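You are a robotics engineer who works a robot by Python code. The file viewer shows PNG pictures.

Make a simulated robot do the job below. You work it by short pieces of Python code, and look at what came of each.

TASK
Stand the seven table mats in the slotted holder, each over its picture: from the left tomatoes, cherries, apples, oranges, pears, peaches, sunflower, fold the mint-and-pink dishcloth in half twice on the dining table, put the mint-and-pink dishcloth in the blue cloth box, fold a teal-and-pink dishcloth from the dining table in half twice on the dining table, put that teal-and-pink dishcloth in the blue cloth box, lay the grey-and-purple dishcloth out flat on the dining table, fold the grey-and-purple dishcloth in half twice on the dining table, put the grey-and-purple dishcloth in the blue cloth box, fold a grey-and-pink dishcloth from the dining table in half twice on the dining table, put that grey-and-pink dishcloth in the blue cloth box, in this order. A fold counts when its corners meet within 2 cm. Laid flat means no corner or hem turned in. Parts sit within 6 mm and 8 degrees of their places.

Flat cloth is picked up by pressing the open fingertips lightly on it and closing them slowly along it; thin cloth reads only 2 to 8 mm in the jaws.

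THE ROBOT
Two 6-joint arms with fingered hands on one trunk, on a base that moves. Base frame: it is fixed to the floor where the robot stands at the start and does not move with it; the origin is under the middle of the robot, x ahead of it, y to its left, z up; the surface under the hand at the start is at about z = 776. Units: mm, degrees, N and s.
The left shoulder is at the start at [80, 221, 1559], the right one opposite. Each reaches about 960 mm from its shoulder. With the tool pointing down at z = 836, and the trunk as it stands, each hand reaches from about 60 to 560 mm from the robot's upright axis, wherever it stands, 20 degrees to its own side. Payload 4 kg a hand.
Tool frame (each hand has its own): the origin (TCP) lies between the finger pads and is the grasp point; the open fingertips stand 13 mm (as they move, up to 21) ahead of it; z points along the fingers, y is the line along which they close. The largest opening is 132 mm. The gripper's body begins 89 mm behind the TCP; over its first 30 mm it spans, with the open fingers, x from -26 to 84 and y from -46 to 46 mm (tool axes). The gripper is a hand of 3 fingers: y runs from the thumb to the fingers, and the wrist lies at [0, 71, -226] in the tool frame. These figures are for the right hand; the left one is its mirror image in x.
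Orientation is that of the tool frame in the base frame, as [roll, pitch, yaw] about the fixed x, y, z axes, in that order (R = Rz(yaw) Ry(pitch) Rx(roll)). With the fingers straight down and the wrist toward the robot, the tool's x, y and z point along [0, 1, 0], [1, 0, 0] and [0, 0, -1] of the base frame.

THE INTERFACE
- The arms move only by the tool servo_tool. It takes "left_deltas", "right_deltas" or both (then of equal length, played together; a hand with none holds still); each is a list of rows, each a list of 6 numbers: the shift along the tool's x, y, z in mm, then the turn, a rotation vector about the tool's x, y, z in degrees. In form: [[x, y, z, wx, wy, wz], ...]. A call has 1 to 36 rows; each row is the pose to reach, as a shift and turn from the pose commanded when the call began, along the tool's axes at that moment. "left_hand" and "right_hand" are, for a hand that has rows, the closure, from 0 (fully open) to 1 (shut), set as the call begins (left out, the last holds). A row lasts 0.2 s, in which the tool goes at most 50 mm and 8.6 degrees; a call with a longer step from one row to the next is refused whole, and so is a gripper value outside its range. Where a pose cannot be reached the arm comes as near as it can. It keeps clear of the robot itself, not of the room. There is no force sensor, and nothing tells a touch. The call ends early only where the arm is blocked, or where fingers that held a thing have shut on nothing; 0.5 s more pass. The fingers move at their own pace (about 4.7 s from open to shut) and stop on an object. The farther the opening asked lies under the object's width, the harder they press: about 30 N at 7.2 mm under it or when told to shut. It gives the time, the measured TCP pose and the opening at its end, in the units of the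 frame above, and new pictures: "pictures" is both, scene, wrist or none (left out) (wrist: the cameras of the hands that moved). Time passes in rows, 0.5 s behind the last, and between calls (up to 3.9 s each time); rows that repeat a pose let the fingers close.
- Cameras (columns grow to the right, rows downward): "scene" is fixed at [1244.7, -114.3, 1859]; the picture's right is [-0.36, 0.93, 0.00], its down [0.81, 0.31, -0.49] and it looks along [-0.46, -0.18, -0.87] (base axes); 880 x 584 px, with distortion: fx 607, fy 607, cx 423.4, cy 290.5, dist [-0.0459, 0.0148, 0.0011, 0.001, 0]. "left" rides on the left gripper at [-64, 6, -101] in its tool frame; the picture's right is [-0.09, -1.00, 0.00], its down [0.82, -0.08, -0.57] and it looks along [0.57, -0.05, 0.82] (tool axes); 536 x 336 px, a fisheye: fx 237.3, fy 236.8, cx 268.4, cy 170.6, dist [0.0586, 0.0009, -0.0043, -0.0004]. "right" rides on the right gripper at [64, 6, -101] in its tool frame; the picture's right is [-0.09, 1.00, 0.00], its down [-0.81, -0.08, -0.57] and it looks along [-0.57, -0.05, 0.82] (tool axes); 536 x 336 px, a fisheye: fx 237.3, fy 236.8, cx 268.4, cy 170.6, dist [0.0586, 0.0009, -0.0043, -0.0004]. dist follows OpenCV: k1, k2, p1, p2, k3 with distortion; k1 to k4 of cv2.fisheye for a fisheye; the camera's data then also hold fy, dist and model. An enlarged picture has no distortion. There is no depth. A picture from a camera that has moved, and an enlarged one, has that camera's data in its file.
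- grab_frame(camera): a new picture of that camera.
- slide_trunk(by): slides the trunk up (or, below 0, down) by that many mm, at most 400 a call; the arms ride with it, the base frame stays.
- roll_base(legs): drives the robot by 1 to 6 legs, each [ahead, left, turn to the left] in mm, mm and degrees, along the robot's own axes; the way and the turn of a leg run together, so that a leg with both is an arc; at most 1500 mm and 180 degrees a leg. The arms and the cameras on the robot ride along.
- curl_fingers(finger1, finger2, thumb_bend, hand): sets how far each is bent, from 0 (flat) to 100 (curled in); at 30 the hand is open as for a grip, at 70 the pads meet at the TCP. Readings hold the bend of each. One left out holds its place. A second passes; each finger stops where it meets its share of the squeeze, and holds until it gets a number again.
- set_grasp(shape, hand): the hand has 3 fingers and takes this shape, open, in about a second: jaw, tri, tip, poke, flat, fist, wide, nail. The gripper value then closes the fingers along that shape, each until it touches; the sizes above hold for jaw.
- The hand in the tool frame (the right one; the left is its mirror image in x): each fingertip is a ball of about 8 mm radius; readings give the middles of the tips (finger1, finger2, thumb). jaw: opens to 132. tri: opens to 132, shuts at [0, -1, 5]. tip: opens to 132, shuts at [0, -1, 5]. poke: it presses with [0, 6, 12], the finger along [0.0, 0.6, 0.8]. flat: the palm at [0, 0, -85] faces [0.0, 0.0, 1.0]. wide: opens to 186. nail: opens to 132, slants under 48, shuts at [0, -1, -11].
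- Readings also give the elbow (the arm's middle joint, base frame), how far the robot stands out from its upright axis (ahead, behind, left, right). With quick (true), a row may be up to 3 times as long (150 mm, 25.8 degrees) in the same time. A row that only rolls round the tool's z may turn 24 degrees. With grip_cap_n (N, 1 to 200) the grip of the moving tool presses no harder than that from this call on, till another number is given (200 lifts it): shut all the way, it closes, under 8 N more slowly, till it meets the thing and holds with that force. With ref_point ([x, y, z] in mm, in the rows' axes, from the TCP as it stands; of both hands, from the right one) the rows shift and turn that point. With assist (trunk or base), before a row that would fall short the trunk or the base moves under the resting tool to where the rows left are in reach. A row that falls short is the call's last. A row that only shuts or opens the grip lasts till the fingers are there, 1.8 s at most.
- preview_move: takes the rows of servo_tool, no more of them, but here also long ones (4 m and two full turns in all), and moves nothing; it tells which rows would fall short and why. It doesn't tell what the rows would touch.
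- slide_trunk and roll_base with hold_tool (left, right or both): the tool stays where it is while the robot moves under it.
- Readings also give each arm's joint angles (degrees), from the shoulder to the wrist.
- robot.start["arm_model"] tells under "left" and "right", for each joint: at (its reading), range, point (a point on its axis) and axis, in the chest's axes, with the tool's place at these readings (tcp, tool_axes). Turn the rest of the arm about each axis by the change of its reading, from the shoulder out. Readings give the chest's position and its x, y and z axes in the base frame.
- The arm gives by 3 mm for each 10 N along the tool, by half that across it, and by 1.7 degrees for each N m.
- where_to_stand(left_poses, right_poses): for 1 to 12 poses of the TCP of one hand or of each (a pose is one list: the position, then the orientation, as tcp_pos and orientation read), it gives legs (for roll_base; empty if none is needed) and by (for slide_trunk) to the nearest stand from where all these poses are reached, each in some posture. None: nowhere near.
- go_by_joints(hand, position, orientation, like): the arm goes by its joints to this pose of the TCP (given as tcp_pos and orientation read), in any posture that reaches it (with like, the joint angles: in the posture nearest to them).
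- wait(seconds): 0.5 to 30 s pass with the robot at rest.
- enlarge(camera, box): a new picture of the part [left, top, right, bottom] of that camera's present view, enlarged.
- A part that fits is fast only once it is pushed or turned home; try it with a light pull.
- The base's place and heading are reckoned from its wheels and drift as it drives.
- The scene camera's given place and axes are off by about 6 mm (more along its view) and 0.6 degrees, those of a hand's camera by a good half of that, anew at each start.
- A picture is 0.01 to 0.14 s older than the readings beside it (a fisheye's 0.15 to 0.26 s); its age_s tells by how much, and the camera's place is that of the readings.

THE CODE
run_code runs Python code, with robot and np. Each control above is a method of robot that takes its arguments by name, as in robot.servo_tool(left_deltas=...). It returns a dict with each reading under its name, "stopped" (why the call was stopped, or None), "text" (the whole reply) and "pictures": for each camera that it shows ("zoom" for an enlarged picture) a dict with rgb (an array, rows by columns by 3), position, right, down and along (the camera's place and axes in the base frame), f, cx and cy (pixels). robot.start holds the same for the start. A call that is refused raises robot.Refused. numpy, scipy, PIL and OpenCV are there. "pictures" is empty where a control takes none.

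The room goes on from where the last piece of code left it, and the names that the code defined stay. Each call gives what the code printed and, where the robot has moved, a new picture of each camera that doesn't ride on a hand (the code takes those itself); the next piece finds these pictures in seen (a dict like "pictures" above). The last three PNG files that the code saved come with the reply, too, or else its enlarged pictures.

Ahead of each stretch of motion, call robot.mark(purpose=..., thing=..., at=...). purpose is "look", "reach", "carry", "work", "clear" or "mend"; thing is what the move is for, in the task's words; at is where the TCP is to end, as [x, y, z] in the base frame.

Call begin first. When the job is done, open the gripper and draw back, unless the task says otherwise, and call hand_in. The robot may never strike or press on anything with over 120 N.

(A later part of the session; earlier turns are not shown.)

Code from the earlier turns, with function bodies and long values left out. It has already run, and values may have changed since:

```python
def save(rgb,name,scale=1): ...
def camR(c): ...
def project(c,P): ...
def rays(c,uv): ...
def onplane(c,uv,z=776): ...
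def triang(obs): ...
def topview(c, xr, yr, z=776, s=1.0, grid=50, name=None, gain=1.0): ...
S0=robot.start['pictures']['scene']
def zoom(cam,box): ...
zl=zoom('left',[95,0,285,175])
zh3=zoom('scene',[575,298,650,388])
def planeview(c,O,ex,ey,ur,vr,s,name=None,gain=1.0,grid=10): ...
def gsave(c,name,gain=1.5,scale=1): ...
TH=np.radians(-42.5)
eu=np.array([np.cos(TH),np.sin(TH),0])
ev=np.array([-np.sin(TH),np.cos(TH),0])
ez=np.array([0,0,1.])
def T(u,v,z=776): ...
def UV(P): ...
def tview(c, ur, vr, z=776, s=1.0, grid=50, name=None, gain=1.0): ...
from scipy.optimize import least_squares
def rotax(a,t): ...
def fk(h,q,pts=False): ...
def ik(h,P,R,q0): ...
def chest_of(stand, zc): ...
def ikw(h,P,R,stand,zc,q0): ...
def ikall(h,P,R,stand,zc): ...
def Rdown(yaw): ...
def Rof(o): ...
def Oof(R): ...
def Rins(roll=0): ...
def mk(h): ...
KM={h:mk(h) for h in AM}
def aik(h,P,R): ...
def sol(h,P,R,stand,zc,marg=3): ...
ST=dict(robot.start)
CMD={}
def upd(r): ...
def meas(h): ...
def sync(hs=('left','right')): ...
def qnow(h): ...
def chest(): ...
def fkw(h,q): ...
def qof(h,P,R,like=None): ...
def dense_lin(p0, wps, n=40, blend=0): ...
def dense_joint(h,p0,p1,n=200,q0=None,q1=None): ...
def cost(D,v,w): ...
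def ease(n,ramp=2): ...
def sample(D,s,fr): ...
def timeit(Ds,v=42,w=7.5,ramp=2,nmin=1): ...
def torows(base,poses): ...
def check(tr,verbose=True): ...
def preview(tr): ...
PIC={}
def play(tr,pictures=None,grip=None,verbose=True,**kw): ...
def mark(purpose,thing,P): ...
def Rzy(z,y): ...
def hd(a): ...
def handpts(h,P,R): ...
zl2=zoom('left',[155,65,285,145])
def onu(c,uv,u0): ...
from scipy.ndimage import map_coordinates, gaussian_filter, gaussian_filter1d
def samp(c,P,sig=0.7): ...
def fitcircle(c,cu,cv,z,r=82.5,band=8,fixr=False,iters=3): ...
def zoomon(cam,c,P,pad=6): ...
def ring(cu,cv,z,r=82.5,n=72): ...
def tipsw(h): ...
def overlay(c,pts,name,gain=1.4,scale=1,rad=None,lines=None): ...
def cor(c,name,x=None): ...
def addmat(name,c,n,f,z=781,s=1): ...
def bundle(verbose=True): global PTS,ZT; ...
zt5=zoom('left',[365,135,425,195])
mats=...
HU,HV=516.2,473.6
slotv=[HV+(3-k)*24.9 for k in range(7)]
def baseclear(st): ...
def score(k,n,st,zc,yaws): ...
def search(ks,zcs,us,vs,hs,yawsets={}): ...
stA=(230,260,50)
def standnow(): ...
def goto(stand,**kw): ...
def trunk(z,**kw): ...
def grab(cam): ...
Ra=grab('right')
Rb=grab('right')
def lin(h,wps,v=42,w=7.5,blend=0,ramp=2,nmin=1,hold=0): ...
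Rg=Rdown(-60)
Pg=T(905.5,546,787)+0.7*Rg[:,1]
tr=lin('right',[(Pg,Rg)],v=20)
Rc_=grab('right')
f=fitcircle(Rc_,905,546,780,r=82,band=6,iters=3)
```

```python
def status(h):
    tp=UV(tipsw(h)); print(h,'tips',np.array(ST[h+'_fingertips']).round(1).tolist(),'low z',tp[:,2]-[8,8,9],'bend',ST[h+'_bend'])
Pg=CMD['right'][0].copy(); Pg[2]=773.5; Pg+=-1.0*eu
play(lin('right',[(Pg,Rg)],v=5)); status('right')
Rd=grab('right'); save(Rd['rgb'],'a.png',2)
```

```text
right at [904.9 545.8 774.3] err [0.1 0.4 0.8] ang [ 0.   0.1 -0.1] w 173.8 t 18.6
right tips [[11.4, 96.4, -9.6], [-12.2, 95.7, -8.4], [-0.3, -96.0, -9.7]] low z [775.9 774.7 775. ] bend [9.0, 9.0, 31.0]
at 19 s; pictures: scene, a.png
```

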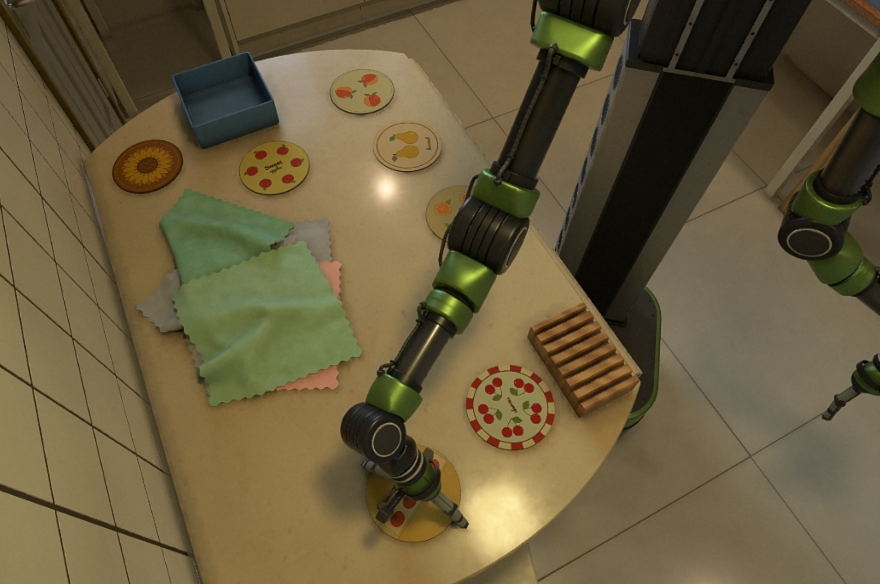

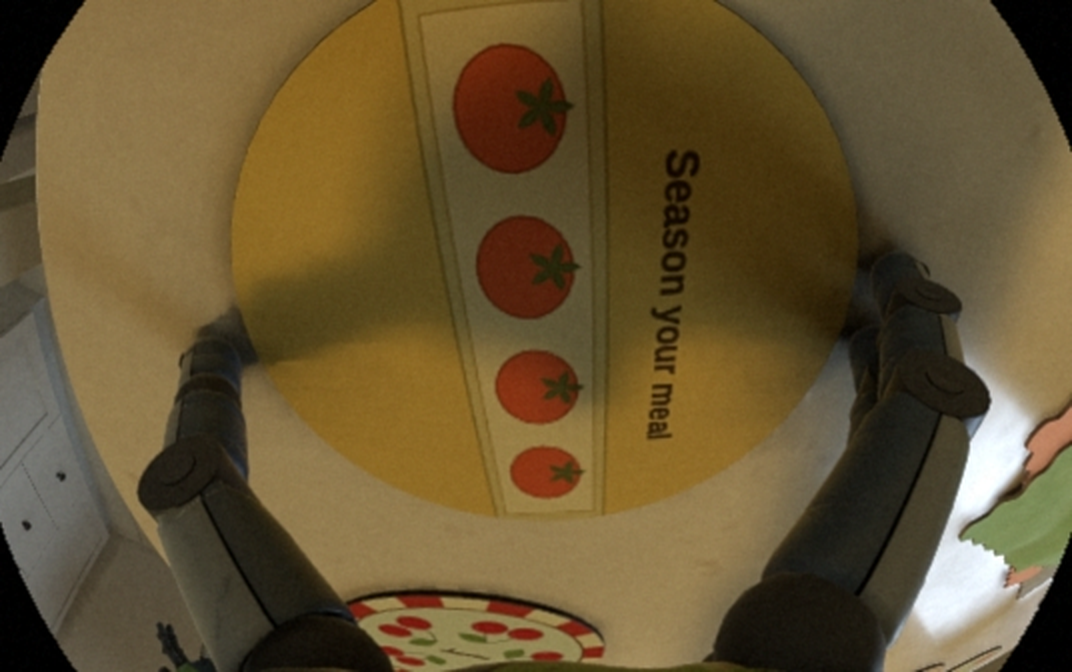

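```python
for z in (775,777,779,781): print(z,np.array(fitcircle(Rd,905,546,z,r=82,band=6,iters=3)))
za=zoom('right',[80,140,150,200]); gsave(za,'a.png',2.2,1.5)
zb=zoom('right',[405,110,485,190]); gsave(zb,'b.png',2.5,1.5)
Sc=cor(S0,'scene'); zs=zoomon('scene',Sc,tipsw('right')[2:],14); overlay(cor(zs,'scene'),tipsw('right'),'c.png',rad=9,gain=1.3)
```

```text
775 [902.1 544.2  87.    1. ]
777 [903.3 544.8  85.3   1. ]
779 [904.5 545.4  83.6   1. ]
781 [905.7 546.   81.9   1. ]
at 19 s; pictures: a.png, b.png, c.png
```

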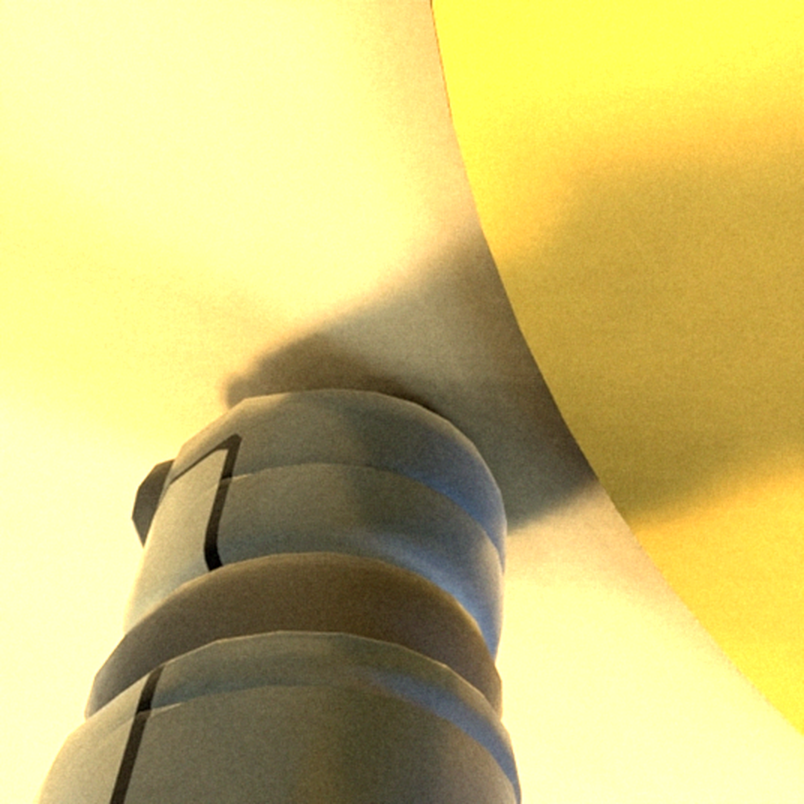

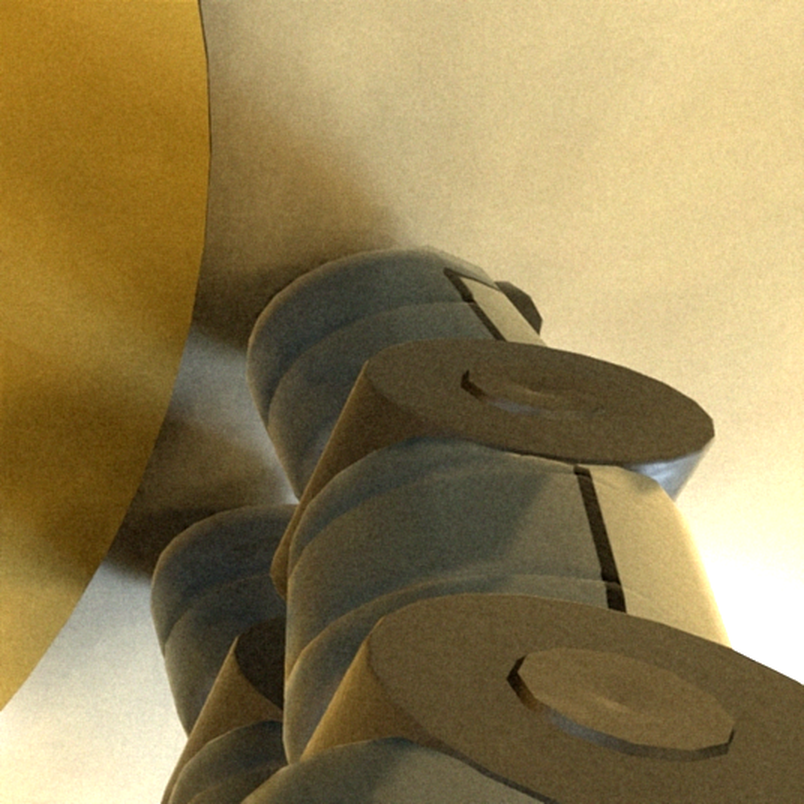

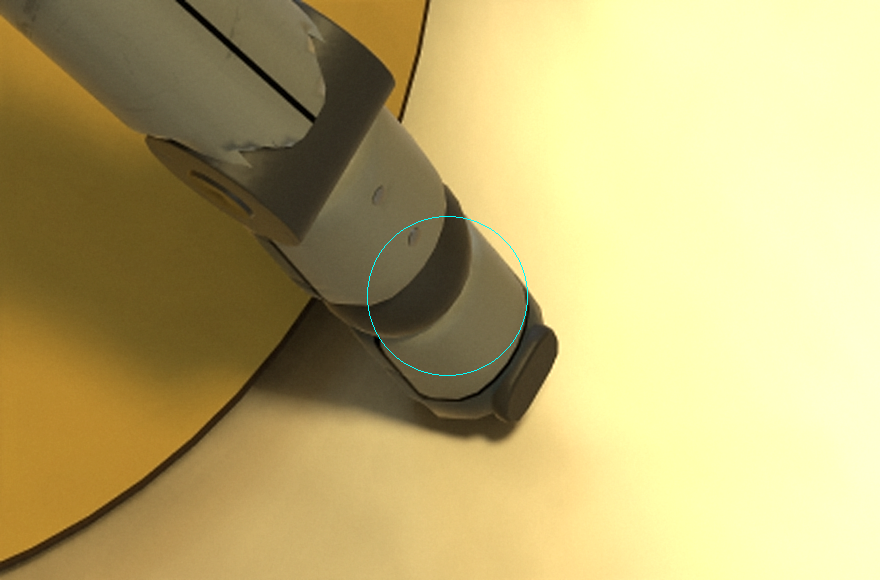

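```python
r=robot.grab_frame(camera='right'); print(r.keys()); print(r['text'][:300])
Pg=CMD['right'][0]+3*ez
tr={'right':[(Pg,Rg)]*4}
r=play(tr,grip={'right':0.3},grip_cap_n=15); status('right')
```

```text
dict_keys(['stopped', 'text', 'taken', 'pictures'])
taken
right at [905.6 546.5 779.4] err [0.8 1.1 2.9] ang [ 0.   0.3 -0.1] w 158.4 t 20.0
right tips [[11.9, 88.0, -2.7], [-11.1, 87.8, -3.3], [0.2, -88.9, -4.0]] low z [774.2 774.6 774.4] bend [17.0, 17.0, 31.0]
at 20 s; pictures: scene
```

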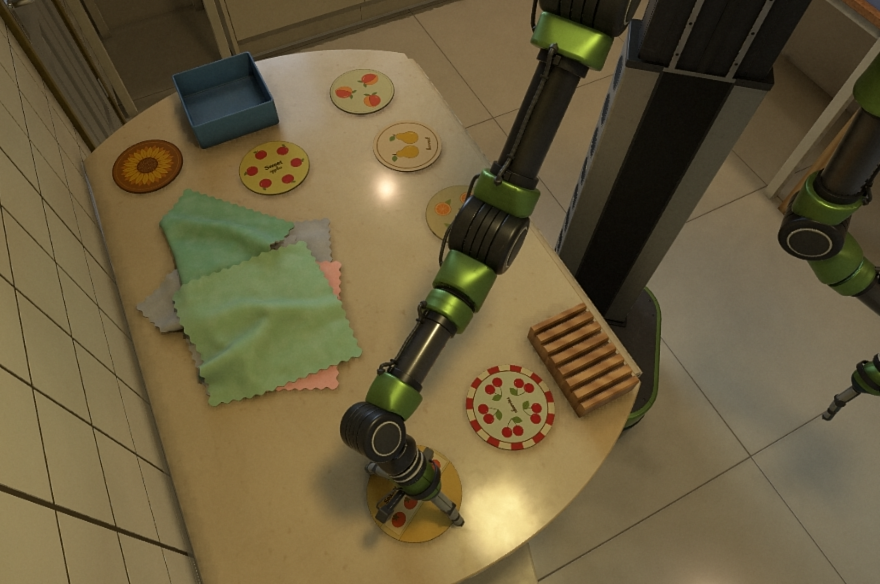

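```python
Re=grab('right'); 
for z in (779,781): print(z,np.array(fitcircle(Re,905,546,z,r=82,band=6,iters=3)))
mark('carry','tomatoes table mat',T(HU,slotv[0],867))
play(lin('right',[(CMD['right'][0]+30*ez,Rg)],v=10)); status('right')
```

```text
779 [903.6 547.   83.2   0.9]
781 [904.7 547.5  81.6   0.9]
STOPPED: stopped in row 6 (right hand): the held thing left the tool; the commanded pose is now the measured one
t: 21.4
left_tcp_pos: [534.7, 627.8, 633.5]
left_orientation: [156.6, 18.9, 176.8]
left_gripper_width: 132.0
left_shape: jaw
left_bend: [30.0, 30.0, 30.0]
left_fingertips: [[-11.8, 73.6, 4.9], [12.2, 74.2, 5.0], [0.2, -75.0, 3.7]]
left_joint angles: [72.8, 0.1, 0.0, 69.7, 20.1, -85.4, -0.8]
left_elbow: [405.0, 303.0, 1010.0]
right_tcp_pos: [1035.6, -209.7, 806.0]
right_orientation: [179.9, -0.1, -12.3]
right_gripper_width: 135.1
right_shape: wide
right_bend: [28.0, 28.0, 31.0]
right_fingertips: [[12.5, 76.1, 3.6], [-12.4, 76.3, 3.8], [0.0, -72.5, 5.6]]
right_joint angles: [18.4, 32.1, 0.0, 55.
right at [905.2 545.  806. ] err [0. 0. 0.] ang [0. 0. 0.] w 135.1 t 21.4
right tips [[12.5, 76.1, 3.6], [-12.4, 76.3, 3.8], [0.0, -72.5, 5.6]] low z [794.6 794.3 791.3] bend [28.0, 28.0, 31.0]
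at 21 s; pictures: scene
```

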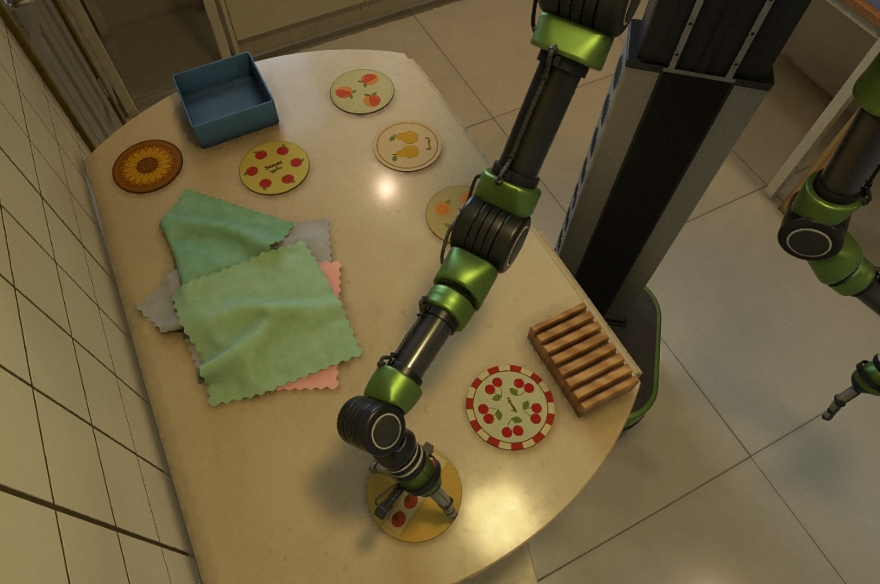

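```python
def fitdisc(c,C0,N0,r=82.2,band=6,iters=3,mask=None,verbose=False):
    # circle of known radius in 3D from its outline; C0 centre, N0 normal
    C=np.array(C0,float); N=np.array(N0,float)
    def axes(N):
        a=np.cross(N,[0.3,0.5,0.8]); a/=np.linalg.norm(a); return a,np.cross(N,a)
    for it in range(iters):
        a,b=axes(N); an=np.radians(np.arange(0,360,2)); rr=r+np.arange(-band,band+.01,0.2)
        dirs=np.cos(an)[:,None]*a+np.sin(an)[:,None]*b
        P=C+rr[None,:,None]*dirs[:,None,:]
        col,ok=samp(c,P.reshape(-1,3)); col=col.reshape(len(an),len(rr),3); ok=ok.reshape(len(an),len(rr)).all(1)
        g=np.linalg.norm(gaussian_filter1d(col,2,axis=1,order=1),axis=2)
        E=C+rr[g.argmax(1)][:,None]*dirs
        if mask is not None: ok&=mask(E)
        E=E[ok]; d=E-c['position']; d/=np.linalg.norm(d,axis=1,keepdims=True)
        def f(x):
            n=N+x[3]*a+x[4]*b; n/=np.linalg.norm(n); cc=C+x[:3]
            Q=c['position']+d*(((cc-c['position'])@n)/(d@n))[:,None]
            return np.r_[np.linalg.norm(Q-cc,axis=1)-r,x[3]*3,x[4]*3]
        s=least_squares(f,np.zeros(5),loss='cauchy',f_scale=0.3); x=s.x
        C=C+x[:3]; N=N+x[3]*a+x[4]*b; N/=np.linalg.norm(N); band=max(2,band/2)
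    return C,N,(np.abs(s.fun)<0.5).mean()
def circ(C,N,r=82.2):
    a=np.cross(N,[0.3,0.5,0.8]); a/=np.linalg.norm(a); b=np.cross(N,a); an=np.linspace(0,2*np.pi,73)
    return C+r*(np.cos(an)[:,None]*a+np.sin(an)[:,None]*b)
def toolof(c,h='right'):
    # tool pose that goes with a raw hand-camera picture
    return c['position'],camR(c)
def inhand(c,show='a.png',z0=-1.5):
    P,R=meas('right')
    C,N,q=fitdisc(c,P+z0*R[:,2],R[:,2])
    print('mat top centre in tool',R.T@(C-P),'tilt deg (x,y)',np.degrees((R.T@N)[:2]),'fit',round(q,2))
    if show: overlay(c,tipsw('right'),show,scale=2,rad=8,lines=[circ(C,N)],gain=1.3)
    return R.T@(C-P),R.T@N
Rf=grab('right'); inhand(Rf); print(UV(Rf['position']))
```

```text
mat top centre in tool [-0.  -3.7  7.6] tilt deg (x,y) [-9.5  3.7] fit 0.42
[963.9 574.5 910.1]
at 21 s; pictures: a.png
```

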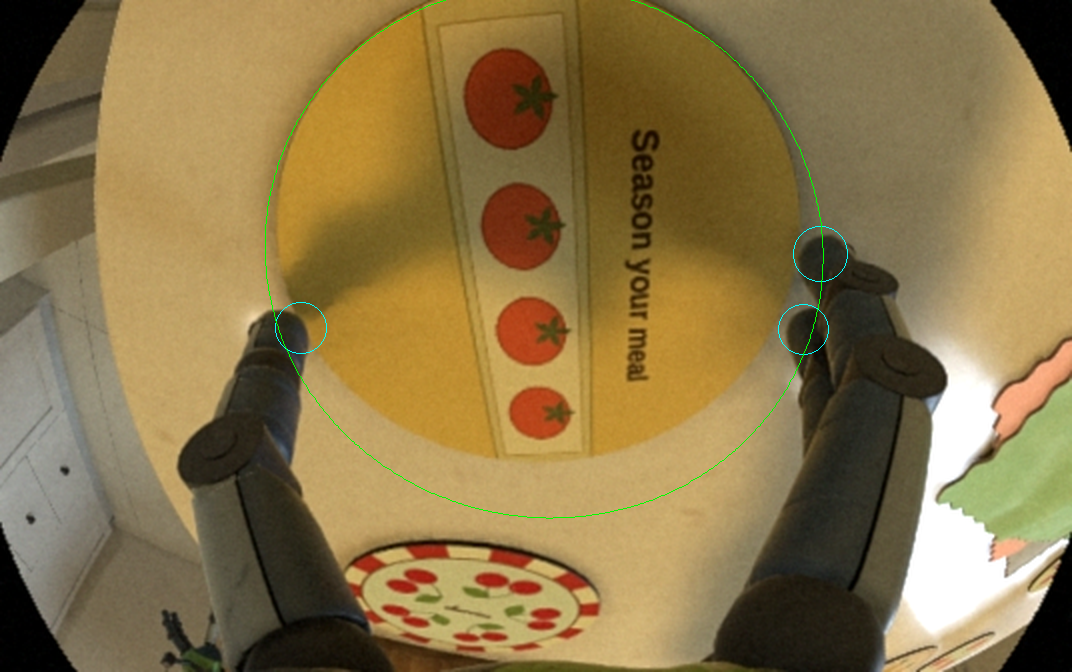

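```python
c1=cor(zl2,'left'); c2=cor(zh3,'scene'); c3=cor(zl,'left')
print('table corner',UV(onplane(c1,[135/2,822/2])),UV(onplane(c2,[622,540])),UV(onplane(c3,[707/2,972/2])))
P_,res=triang([(c1,(212/2,1003/2)),(c2,(633,483)),(c3,(800/2,955/2))]); print('leaf outer corner',UV(P_),res)
P_,res=triang([(c1,(228/2,853/2)),(c2,(586,490))]); print('leaf top',UV(P_),res)
print('edge',UV(onplane(c1,[[300,858/2],[535,885/2]])))
Sc=cor(S0,'scene')
ze=cor(zoom('scene',[420,130,560,260]),'scene'); tview(ze,(380,520),(-300,300),s=2,grid=20,name='a.png',gain=1.5);
# mat thickness from the left camera's view of the oranges rim
c4=cor(zt5,'left')
top=onplane(c4,[600/1.5,156/1.5],776+4.5); bot=onplane(c4,[594/1.5,182/1.5],776); print(UV(top),UV(bot),np.linalg.norm(UV(top)[0,:2]-mats['oranges']),np.linalg.norm(UV(bot)[0,:2]-mats['oranges']),UV(c4['position']))
tview(Sc,(380,1300),(-700,750),s=0.9,grid=50,name='b.png',gain=1.3);
print(np.array(fitcircle(Rf,905,546,780.5,r=82,band=6,iters=3)))
```

```text
table corner [[427.5 558.3 776. ]] [[429.9 559.1 776. ]] [[429.7 556.6 776. ]]
leaf outer corner [402.1 540.1 748.8] [np.float64(0.41078798654854976), np.float64(0.7029241235610184), np.float64(0.38015073325406146)]
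leaf top [426.9 540.  770. ] [np.float64(0.18718812084892478), np.float64(0.1871881208490838)]
edge [[427.8 460.2 776. ]
 [431.6 357.8 776. ]]
[[474.4  99.1 780.5]] [[472.9  98.3 776. ]] 84.13086495602926 85.03972630714958 [ 126.7  404.5 1008.8]
[902.7 545.9  84.    0.9]
at 21 s; pictures: a.png, b.png
```

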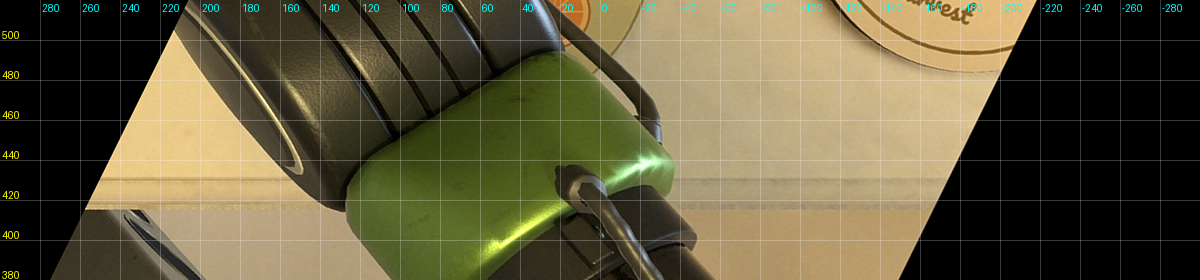

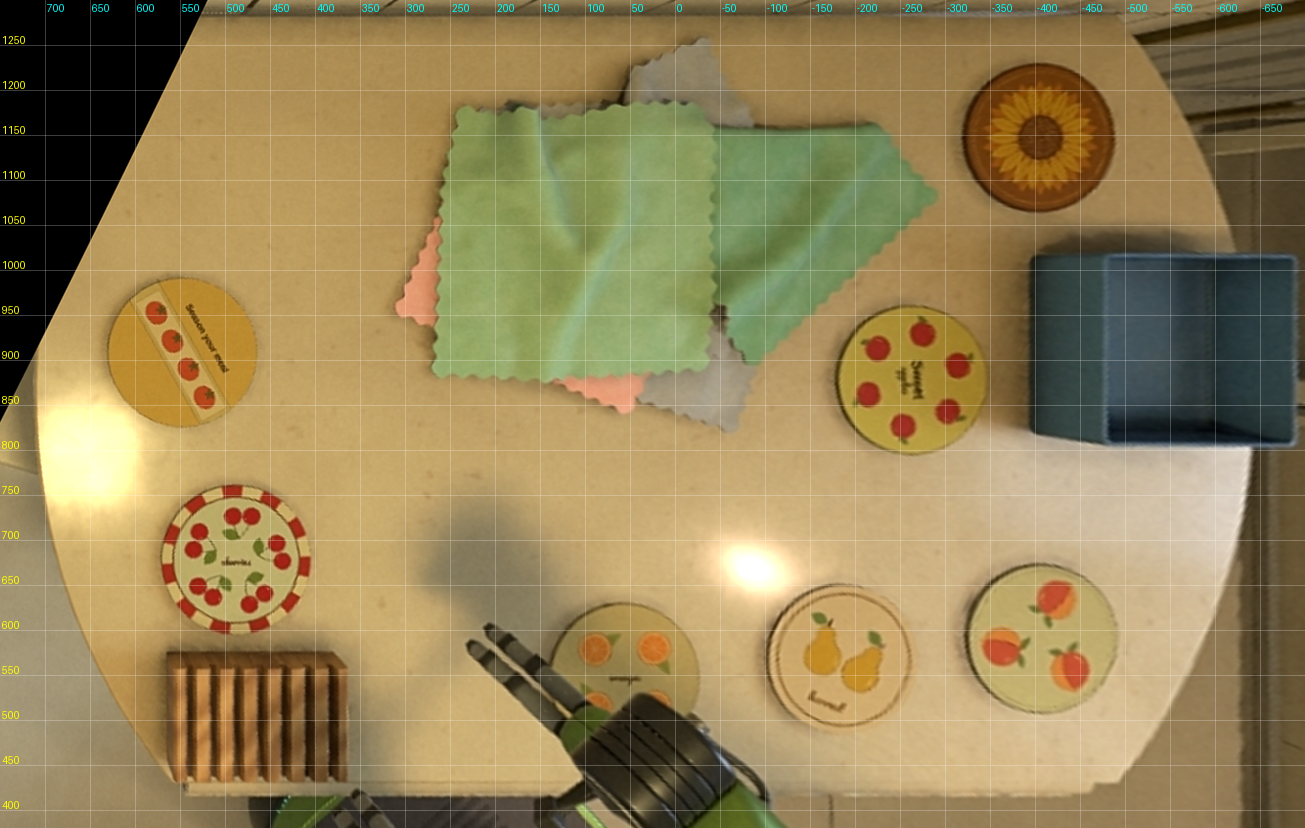

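```python
def Rpinch(yaw=0): return Rzy(hd(yaw),ez)
def Rslot(p): return Rzy(np.cos(np.radians(p))*eu-np.sin(np.radians(p))*ez,ev)
def colclear(h,q):
    pts=fk(h,q,True)[2]; out=1e9
    for P in (pts[2],pts[4],(pts[2]+pts[4])/2):
        d=np.maximum([-220-P[0],P[0]+30,abs(P[1])-130],0); out=min(out,np.hypot(max(d[0],d[1]),d[2])-65)
    return out
def Rdrag(az,tilt,roll=0):
    # fingers lean away along az by tilt; roll about the fingers from the natural posture
    z=np.sin(np.radians(tilt))*hd(az)-np.cos(np.radians(tilt))*ez; R=Rzy(z,hd(az)+ez*np.tan(np.radians(tilt)))
    return R@rotax([0,0,1],np.radians(roll))
def shoulder(h,st):
    c,Rc=chest_of(st,0); return UV(c+Rc@KM[h]['S'])[:2]
def dragsol(P,st,zc,tilts=(0,10,20,30,40,50)):
    s=shoulder('right',st); d=UV(P)[:2]-s; az=np.degrees(np.arctan2(d[1],d[0]))
    for t in tilts:
        q=sol('right',P,Rdrag(az,t),st,zc,3)
        if q is not None: return t
    return None
res=[]
for zc in (1330,1385,1440,1490):
  for su in (-50,0,50,100):
    for sv in (150,200,250,300,350,400):
      for h_ in (-15,0,15,30):
        st=(su,sv,h_)
        if baseclear(st)<40: continue
        qp=sol('left',T(388,262,778),Rpinch(),st,zc,6); qp2=sol('left',T(345,262,778),Rpinch(),st,zc,6)
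        if qp is None or qp2 is None or colclear('left',qp2)<25: continue
        for p in (0,15,30):
            Rs_=Rslot(p); qs=[sol('left',T(HU,v,z)-64*Rs_[:,2]-d*eu,Rs_,st,zc,5) for v in (slotv[0],slotv[6]) for z,d in ((867,0),(925,0),(867,40))]
            if any(q is None for q in qs): continue
            cl=min(colclear('left',q) for q in qs)
            if cl<20: continue
            dr=[dragsol(T(*uv,785),st,zc) for uv in [(460,262),mats['cherries'],(760,300),mats['apples'],mats['oranges'],mats['pears'],mats['peaches']]]
            res.append((sum(100 if d is None else d for d in dr),zc,st,p,round(cl),round(colclear('left',qp2)),dr,qp.round().tolist(),qs[0].round().tolist()))
res.sort(key=lambda r:r[0])
for r in res[:25]: print(r)
print(len(res))
```

```text
(170, 1440, (100, 150, 30), 15, 21, 40, [20, 40, 20, 40, 20, 20, 10], [-77.0, -21.0, 76.0, -68.0, -37.0, 98.0], [23.0, -9.0, 84.0, 78.0, -91.0, -5.0])
(170, 1440, (100, 150, 30), 30, 32, 40, [20, 40, 20, 40, 20, 20, 10], [-77.0, -21.0, 76.0, -68.0, -37.0, 98.0], [18.0, -9.0, 96.0, 67.0, -92.0, 17.0])
(190, 1385, (100, 150, 30), 30, 28, 40, [30, 30, 10, 30, 30, 30, 30], [-77.0, -26.0, 90.0, -58.0, -41.0, 85.0], [18.0, -10.0, 106.0, 68.0, -95.0, 25.0])
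(200, 1385, (50, 200, 30), 0, 32, 52, [30, 30, 20, 50, 30, 30, 10], [-76.0, -17.0, 84.0, -55.0, -43.0, 80.0], [10.0, -9.0, 81.0, 93.0, -81.0, -18.0])
(200, 1385, (50, 200, 30), 15, 20, 52, [30, 30, 20, 50, 30, 30, 10], [-76.0, -17.0, 84.0, -55.0, -43.0, 80.0], [9.0, -12.0, 96.0, 79.0, -79.0, 6.0])
(200, 1385, (50, 200, 30), 30, 33, 52, [30, 30, 20, 50, 30, 30, 10], [-76.0, -17.0, 84.0, -55.0, -43.0, 80.0], [6.0, -9.0, 106.0, 66.0, -84.0, 30.0])
(220, 1385, (50, 150, 30), 0, 34, 68, [30, 40, 20, 50, 30, 30, 20], [-66.0, -21.0, 87.0, -53.0, -35.0, 73.0], [17.0, -4.0, 76.0, 91.0, -87.0, -18.0])
(220, 1385, (50, 150, 30), 15, 37, 68, [30, 40, 20, 50, 30, 30, 20], [-66.0, -21.0, 87.0, -53.0, -35.0, 73.0], [16.0, -7.0, 92.0, 79.0, -86.0, 6.0])
(220, 1385, (50, 150, 30), 30, 41, 68, [30, 40, 20, 50, 30, 30, 20], [-66.0, -21.0, 87.0, -53.0, -35.0, 73.0], [12.0, -4.0, 101.0, 67.0, -90.0, 28.0])
(220, 1490, (100, 150, 30), 0, 27, 40, [10, 50, 30, None, 10, 10, 10], [-77.0, -14.0, 59.0, -81.0, -35.0, 114.0], [24.0, 3.0, 46.0, 87.0, -93.0, -41.0])
(220, 1490, (100, 150, 30), 15, 22, 40, [10, 50, 30, None, 10, 10, 10], [-77.0, -14.0, 59.0, -81.0, -35.0, 114.0], [23.0, -6.0, 72.0, 78.0, -89.0, -14.0])
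(220, 1490, (100, 150, 30), 30, 32, 40, [10, 50, 30, None, 10, 10, 10], [-77.0, -14.0, 59.0, -81.0, -35.0, 114.0], [18.0, -7.0, 86.0, 67.0, -88.0, 9.0])
(230, 1330, (50, 150, 30), 0, 35, 73, [40, 30, 10, 40, 40, 40, 30], [-66.0, -25.0, 100.0, -45.0, -40.0, 62.0], [17.0, -7.0, 88.0, 90.0, -87.0, -8.0])
(230, 1330, (50, 150, 30), 15, 38, 73, [40, 30, 10, 40, 40, 40, 30], [-66.0, -25.0, 100.0, -45.0, -40.0, 62.0], [16.0, -7.0, 102.0, 78.0, -88.0, 15.0])
(230, 1330, (50, 150, 30), 30, 41, 73, [40, 30, 10, 40, 40, 40, 30], [-66.0, -25.0, 100.0, -45.0, -40.0, 62.0], [12.0, -4.0, 109.0, 67.0, -93.0, 36.0])
(230, 1330, (100, 150, 30), 30, 32, 40, [40, 20, 30, 20, 40, 40, 40], [-77.0, -30.0, 103.0, -51.0, -46.0, 75.0], [18.0, -9.0, 115.0, 69.0, -98.0, 34.0])
(240, 1330, (50, 200, 30), 30, 36, 55, [40, 20, 30, 40, 40, 40, 30], [-76.0, -20.0, 97.0, -48.0, -48.0, 70.0], [6.0, -8.0, 114.0, 66.0, -87.0, 39.0])
(240, 1385, (50, 250, 30), 0, 20, 33, [30, 20, 10, None, 30, 30, 20], [-84.0, -11.0, 79.0, -55.0, -49.0, 85.0], [2.0, -13.0, 85.0, 96.0, -73.0, -20.0])
(240, 1385, (50, 250, 30), 30, 26, 33, [30, 20, 10, None, 30, 30, 20], [-84.0, -11.0, 79.0, -55.0, -49.0, 85.0], [-2.0, -13.0, 109.0, 65.0, -76.0, 33.0])
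(240, 1440, (50, 200, 30), 0, 55, 49, [20, 40, 20, None, 20, 20, 20], [-76.0, -12.0, 69.0, -65.0, -38.0, 94.0], [10.0, -4.0, 66.0, 95.0, -82.0, -29.0])
(240, 1440, (50, 200, 30), 15, 32, 49, [20, 40, 20, None, 20, 20, 20], [-76.0, -12.0, 69.0, -65.0, -38.0, 94.0], [9.0, -9.0, 85.0, 81.0, -78.0, -3.0])
(240, 1440, (50, 200, 30), 30, 36, 49, [20, 40, 20, None, 20, 20, 20], [-76.0, -12.0, 69.0, -65.0, -38.0, 94.0], [6.0, -9.0, 96.0, 68.0, -80.0, 22.0])
(240, 1440, (50, 250, 30), 0, 36, 34, [20, 30, 20, None, 20, 20, 30], [-84.0, -6.0, 63.0, -64.0, -43.0, 97.0], [2.0, -9.0, 70.0, 99.0, -74.0, -30.0])
(240, 1440, (50, 250, 30), 15, 22, 34, [20, 30, 20, None, 20, 20, 30], [-84.0, -6.0, 63.0, -64.0, -43.0, 97.0], [1.0, -13.0, 88.0, 83.0, -70.0, -2.0])
(240, 1440, (50, 250, 30), 30, 28, 34, [20, 30, 20, None, 20, 20, 30], [-84.0, -6.0, 63.0, -64.0, -43.0, 97.0], [-2.0, -13.0, 100.0, 67.0, -73.0, 25.0])
231
at 21 s; pictures: none, as the robot has not moved
```

```python
def tipoff(h,R):
    # offset from TCP to the lowest point of the tips (z) and to the middle of the touching tips (xy)
    tp=np.array(ST[h+'_fingertips'])@R.T; low=tp[:,2]-[8,8,9]
    f=tp[:2].mean(0) if abs(low[0]-low[1])<1.5 else tp[np.argmin(low[:2])]
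    o=(f+tp[2])/2; o[2]=low.min(); return o
mark('mend','tomatoes table mat',T(903,546,798))
Rg=Rdown(-62)
play(lin('right',[(T(903,546,808),Rg)],v=5,nmin=6),grip={'right':0.6},grip_cap_n=200); status('right')
```

```text
right at [902.9 545.9 807.7] err [-0.1 -0.1 -0.3] ang [-0.1 -0.1  0.1] w 73.9 t 23.1
right tips [[11.4, 44.8, 4.3], [-12.4, 44.9, 3.5], [0.4, -45.5, 3.5]] low z [795.5 796.3 795.1] bend [48.0, 48.0, 47.0]
at 23 s; pictures: scene
```

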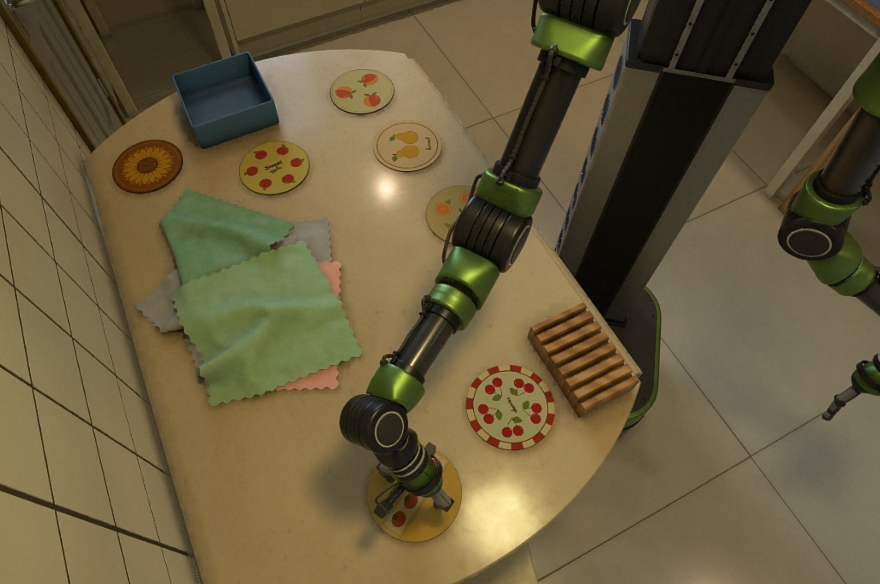

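```python
mark('carry','tomatoes table mat',T(452,262,790))
tr=timeit({'right':dense_lin(CMD['right'],[(T(903,546,789.3),Rg)])},v=8)
tr2=timeit({'right':dense_lin(tr['right'][-1],[(T(872,480,789.3),Rg)])},v=20)
tr['right']+=tr2['right']
check(tr); play(tr); status('right')
```

```text
right 10 rows; q end [ 22.6  21.   69.5  40.3 -90.5  89.9] min [ 18.2  21.   50.1  40.3 -90.5  88.6] max [ 22.6  33.1  69.5  40.6 -82.1  90.6] maxstep 5.1 elbow/wrist end [ 601.6  259.3 1049.3  905.   417.8 1015. ] low z [1049.3 1015. ]
right at [872.3 482.1 793.2] err [0.3 2.1 3.9] ang [0.6 0.2 0.2] w 74.6 t 25.7
right tips [[11.4, 44.8, 4.3], [-12.4, 44.9, 3.5], [-0.2, -46.1, 4.7]] low z [780.5 781.2 780. ] bend [47.0, 48.0, 48.0]
at 26 s; pictures: scene
```

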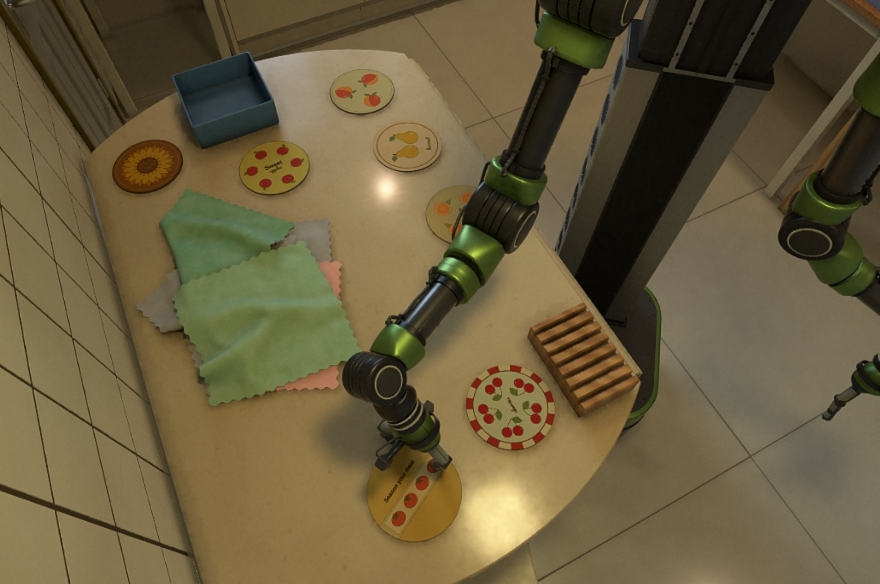

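```python
c=grab('right'); print('mat now',np.array(fitcircle(c,903,546,780.5,r=82,band=8,iters=3)))
TIPS_V=np.array([[12,58,4.0],[-12,58,4.0],[0,-58.5,4.0]])
def vpose(m,yaw,tilt,zlow,tips=None,lead=-1,ty=0):
    # pose whose thumb and leading finger stand at zlow and touch the disc centred at m (u,v); the disc is on the lead*x side
    tips=TIPS_V if tips is None else tips
    R=Rdown(yaw)@rotax([0,1,0],np.radians(tilt))
    fi=1 if lead<0 else 0
    for _ in range(4):
        tp=tips@R.T; low=tp[:,2]-[8,8,9]; R=R@rotax([1,0,0],(min(low[0],low[1])-low[2])/(tips[0,1]-tips[2,1]))
    tp=UV(tips@R.T); low=tp[:,2]-[8,8,9]
    a,b=tp[2,:2],tp[fi,:2]; ra,rb=82.2+7.5,82.2+7.0; d=np.linalg.norm(b-a); e=(b-a)/d; s=(ra*ra-rb*rb+d*d)/(2*d); n=np.array([-e[1],e[0]])
    if n@UV(lead*R[:,0])[:2]<0: n=-n
    mrel=a+s*e+np.sqrt(ra*ra-s*s)*n
    return T(m[0]-mrel[0],m[1]-mrel[1],zlow-low.min()),R
def vpath(keys,zlow,tips=None,lead=-1,smooth=40):
    # keys: (u,v,yaw,tilt)
    K=np.array(keys,float); s=np.r_[0,np.cumsum(np.maximum(np.linalg.norm(np.diff(K[:,:2],axis=0),axis=1),1))]
    S=np.linspace(0,s[-1],int(s[-1]/3)+2); X=np.stack([np.interp(S,s,K[:,i]) for i in range(4)],1); X2=X.copy(); k=int(smooth/3)
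    for i in range(len(S)):
        w=min(k,i,len(S)-1-i); X2[i]=X[i-w:i+w+1].mean(0)
    ps=[vpose(x[:2],x[2],x[3],zlow,tips,lead) for x in X2]
    return (np.array([p[0] for p in ps]),np.array([p[1] for p in ps])),X2
OBST={'mint corner':(882,268,0),'pink corner':(955,310,0),'pink2':(842,50,0),'grey corner':(822,-65,0),'teal near':(897,-82,0),'teal corner':(1082,-292,0)}
def gaps(X,skip):
    out={}
    for n,(a,b,r) in list(OBST.items())+[(n,(*mats[n],82)) for n in mats if n not in skip]:
        g=np.hypot(X[:,0]-a,X[:,1]-b).min()-82-r
        if g<50: out[n]=round(g)
    g=np.hypot(np.maximum(np.abs(X[:,0]-HU)-60,0),np.maximum(np.abs(X[:,1]-HV)-92,0)).min()-82
    out['holder']=round(g); return out
D,X=vpath([(910,558,-45,14),(805,355,-50,0),(735,285,-62,0)],774.5)
print(gaps(X,['tomatoes']))
for i in (0,-1):
    P,R=D[0][i],D[1][i]; print(UV(P),UV(P+TIPS_V@R.T),qof('right',P,R))
stC=(65,165,30)
print(sol('right',D[0][-1],D[1][-1],stC,1385,0))
```

```text
mat now [903.  545.4  81.8   0.9]
{'mint corner': 35, 'cherries': 10, 'holder': 104}
[965.8 604.2 788.3] [[1015.6  571.9  788.3]
 [ 999.2  555.4  782.5]
 [ 925.4  646.4  783.5]] None
[802.9 313.4 787. ] [[840.7 267.8 782.5]
 [819.5 256.6 782.5]
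 [775.5 365.1 783.5]] [  40.     1.6   94.5   40.4 -106.2   80.3]
None
at 26 s; pictures: none, as the robot has not moved
```

```python
def alongq(D,st=None,zc=1385,n=8,h='right'):
    for i in np.linspace(0,len(D[0])-1,n).astype(int):
        P,R=D[0][i],D[1][i]
        if st is None: q=qof(h,P,R)
        else:
            c,Rc=chest_of(st,zc); s=aik(h,Rc.T@(P-c),Rc.T@R); q=None if not s else (s[1] if s[1][4]<0 else s[0])
        print('  ',UV(P),q, '' if q is None else round(colclear(h,q)))
D,X=vpath([(908,557,-48,24),(820,362,-52,8),(745,290,-66,4),(660,268,-80,5)],774.5)
print(gaps(X,['tomatoes'])); alongq(D)
D2,X2=vpath([(660,268,-80,5),(452,262,-88,0)],774.5); alongq(D2,stC,n=4)
```

```text
{'mint corner': 29, 'cherries': 17, 'holder': 59}
   [965.6 599.3 789.1] [ 17.7  36.2  41.5  45.3 -68.8  58.3] 319
   [943.3 547.  788.8] [ 20.9  28.1  56.2  42.8 -78.1  64.5] 279
   [921.  494.6 788.5] [ 24.4  22.2  66.3  41.7 -86.1  68.2] 247
   [897.5 439.4 788.1] [ 28.7  17.1  74.2  40.9 -93.8  70.6] 219
   [870.6 388.6 787.8] [ 33.   11.6  82.1  40.5 -98.8  73.6] 186
   [833.  338.2 787.5] [  37.9    3.8   92.    40.7 -100.5   78.6] 136
   [788.6 301.3 787.4] [ 42.1  -5.1 101.8  40.9 -99.1  82.9] 78
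   [733.  274.  787.5] [ 45.7 -16.2 111.9  40.7 -94.1  86.2] 6
   [733.  274.  787.5] [  8.8  22.7  66.4  39.3 -78.2  94.9] 241
   [665.  268.7 787.3] [  6.4  12.   81.6  38.2 -79.9 102.8] 178
   [596.8 263.3 787.2] [  3.3   2.4  93.6  37.2 -79.5 109.8] 120
   [525.5 257.7 787. ] [ -1.   -7.1 103.8  35.8 -76.9 116.9] 67
at 26 s; pictures: none, as the robot has not moved
```

```python
def cat(*trs):
    h=next(iter(trs[0])); return {h:sum([t[h] for t in trs],[])}
def seg(h,p0,wps,**kw):
    b=kw.pop('blend',0); return timeit({h:dense_lin(p0,wps,blend=b)},**kw)
D,X=vpath([(909,559,-48,24),(820,362,-52,8),(745,290,-66,4),(700,277,-74,5)],774.5)
p0=(D[0][0],D[1][0]); c0=CMD['right']
mark('mend','tomatoes table mat',p0[0])
t1=seg('right',c0,[(c0[0]+28*ez,c0[1]),(p0[0]+28*ez,p0[1]),(p0[0]+4*ez,p0[1])],v=25,blend=24)
check(t1); play(t1,grip={'right':0.46}); status('right')
```

```text
right 10 rows; q end [ 17.6  36.4  41.9  45.1 -69.1  58.8] min [ 17.6  21.   41.9  40.3 -92.5  58.8] max [ 22.6  36.4  72.5  45.1 -69.1  91.3] maxstep 6.3 elbow/wrist end [ 663.4  316.7 1107.1  939.3  493.  1001.4] low z [1049.8 1001.4]
right at [966.6 601.5 793.3] err [0.1 0.1 0.2] ang [-0.1 -0.1  0.3] w 99.6 t 28.2
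right tips [[12.0, 58.1, 4.6], [-12.4, 58.4, 4.6], [0.1, -58.9, 3.4]] low z [787.9 778.  779.3] bend [40.0, 40.0, 40.0]
at 28 s; pictures: scene
```

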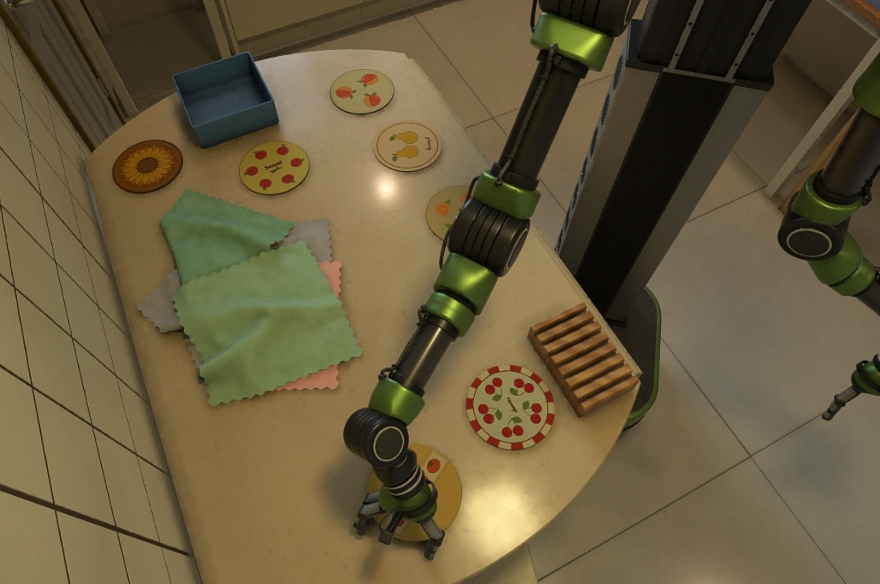

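```python
D,X=vpath([(909,559,-48,24),(820,362,-52,8),(745,290,-66,4),(700,277,-74,5)],774.0)
k=34
Da=(D[0][:k],D[1][:k]); Db=(D[0][k-1:],D[1][k-1:])
mark('carry','tomatoes table mat',D[0][-1])
t=cat({'right':[(D[0][0],D[1][0])]},timeit({'right':Da},v=18))
play(t); status('right'); print('planned',X[k-1])
```

```text
right at [929.1 511.7 792. ] err [1.3 1.3 3.9] ang [-0.5  0.4 -0.2] w 102.0 t 30.6
right tips [[12.0, 58.1, 4.6], [-12.4, 58.4, 4.6], [-0.5, -58.7, 5.2]] low z [784.9 777.7 776.1] bend [40.0, 40.0, 39.0]
planned [868.5 469.3 -49.8  16.7]
at 31 s; pictures: scene
```

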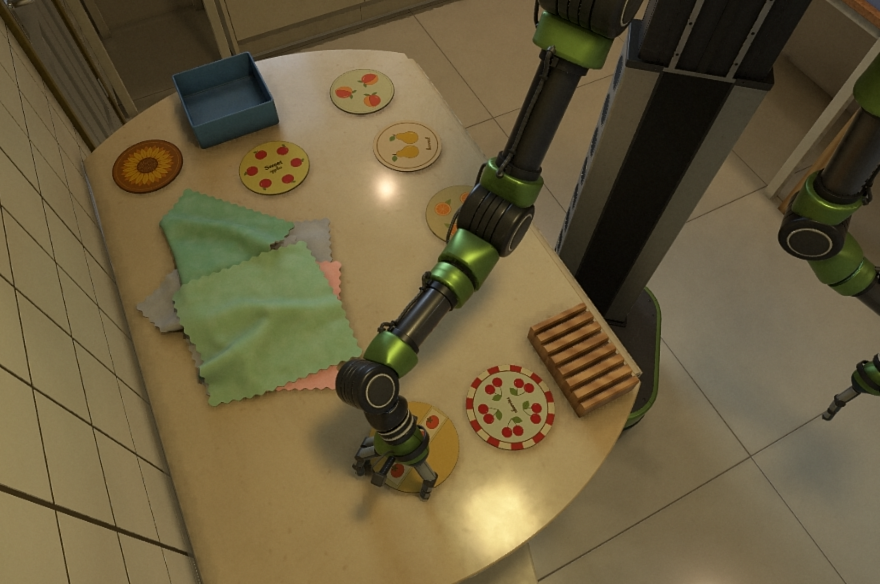

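```python
c=grab('right'); f=fitcircle(c,869,470,780.5,r=82,band=12,iters=4); print('mat now',np.array(f))
tp=UV(tipsw('right')); print(np.hypot(tp[:,0]-f[0],tp[:,1]-f[1])-82.2)
overlay(c,tipsw('right'),'a.png',scale=2,rad=8,lines=[ring(f[0],f[1],780.5,f[2])],gain=1.3)
print(ST['chest position'],ST['chest axes'])
```

```text
mat now [868.7 473.1  82.9   0.6]
[25.3  8.6  5.3]
[350.4, 36.9, 1385.2] [[0.9911, 0.1333, -0.0014], [-0.1333, 0.9911, -0.0006], [0.0013, 0.0007, 1.0]]
at 31 s; pictures: a.png
```

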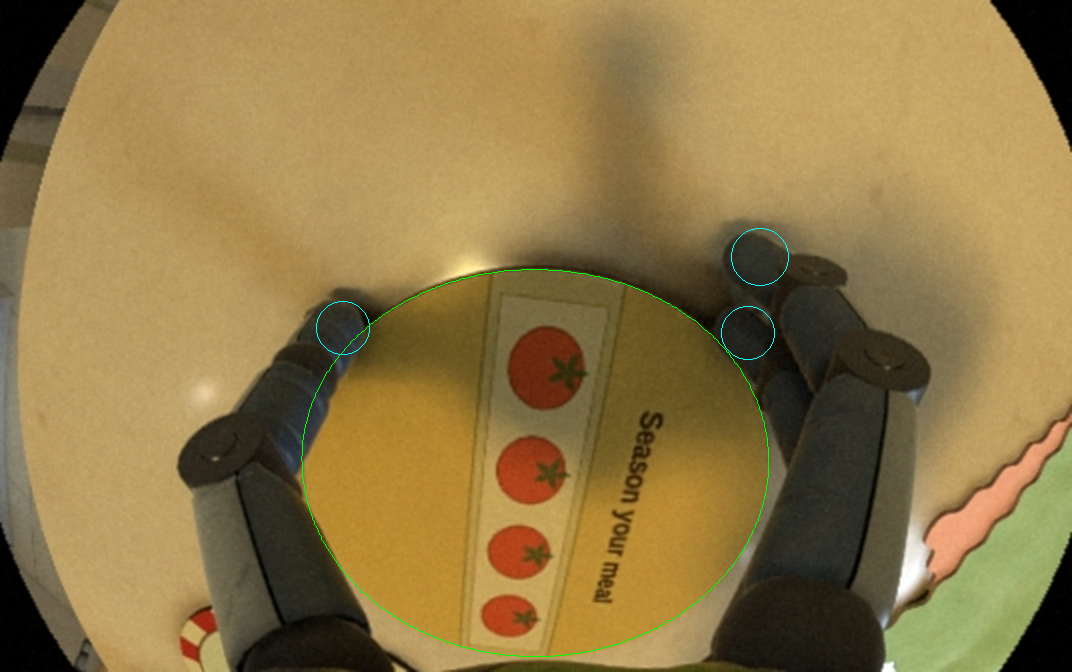

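```python
Db=(Db[0]+1.0*ez,Db[1])
play(timeit({'right':Db},v=26)); status('right'); print('planned',X[-1])
c=grab('right'); f=fitcircle(c,*X[-1][:2],780.5,r=82,band=12,iters=4); print('mat now',np.array(f))
overlay(c,tipsw('right'),'a.png',scale=2,rad=8,lines=[ring(f[0],f[1],780.5,f[2])],gain=1.3)
```

```text
right at [773.  291.3 790.3] err [1.  0.7 2.3] ang [-0.4  0.2 -0.1] w 100.1 t 33.8
right tips [[12.0, 58.1, 4.6], [-11.9, 59.3, 5.3], [0.2, -58.6, 4.6]] low z [779.2 776.4 776.3] bend [40.0, 39.0, 40.0]
planned [700. 277. -74.   5.]
mat now [700.7 279.6  82.8   0.8]
at 34 s; pictures: scene, a.png
```

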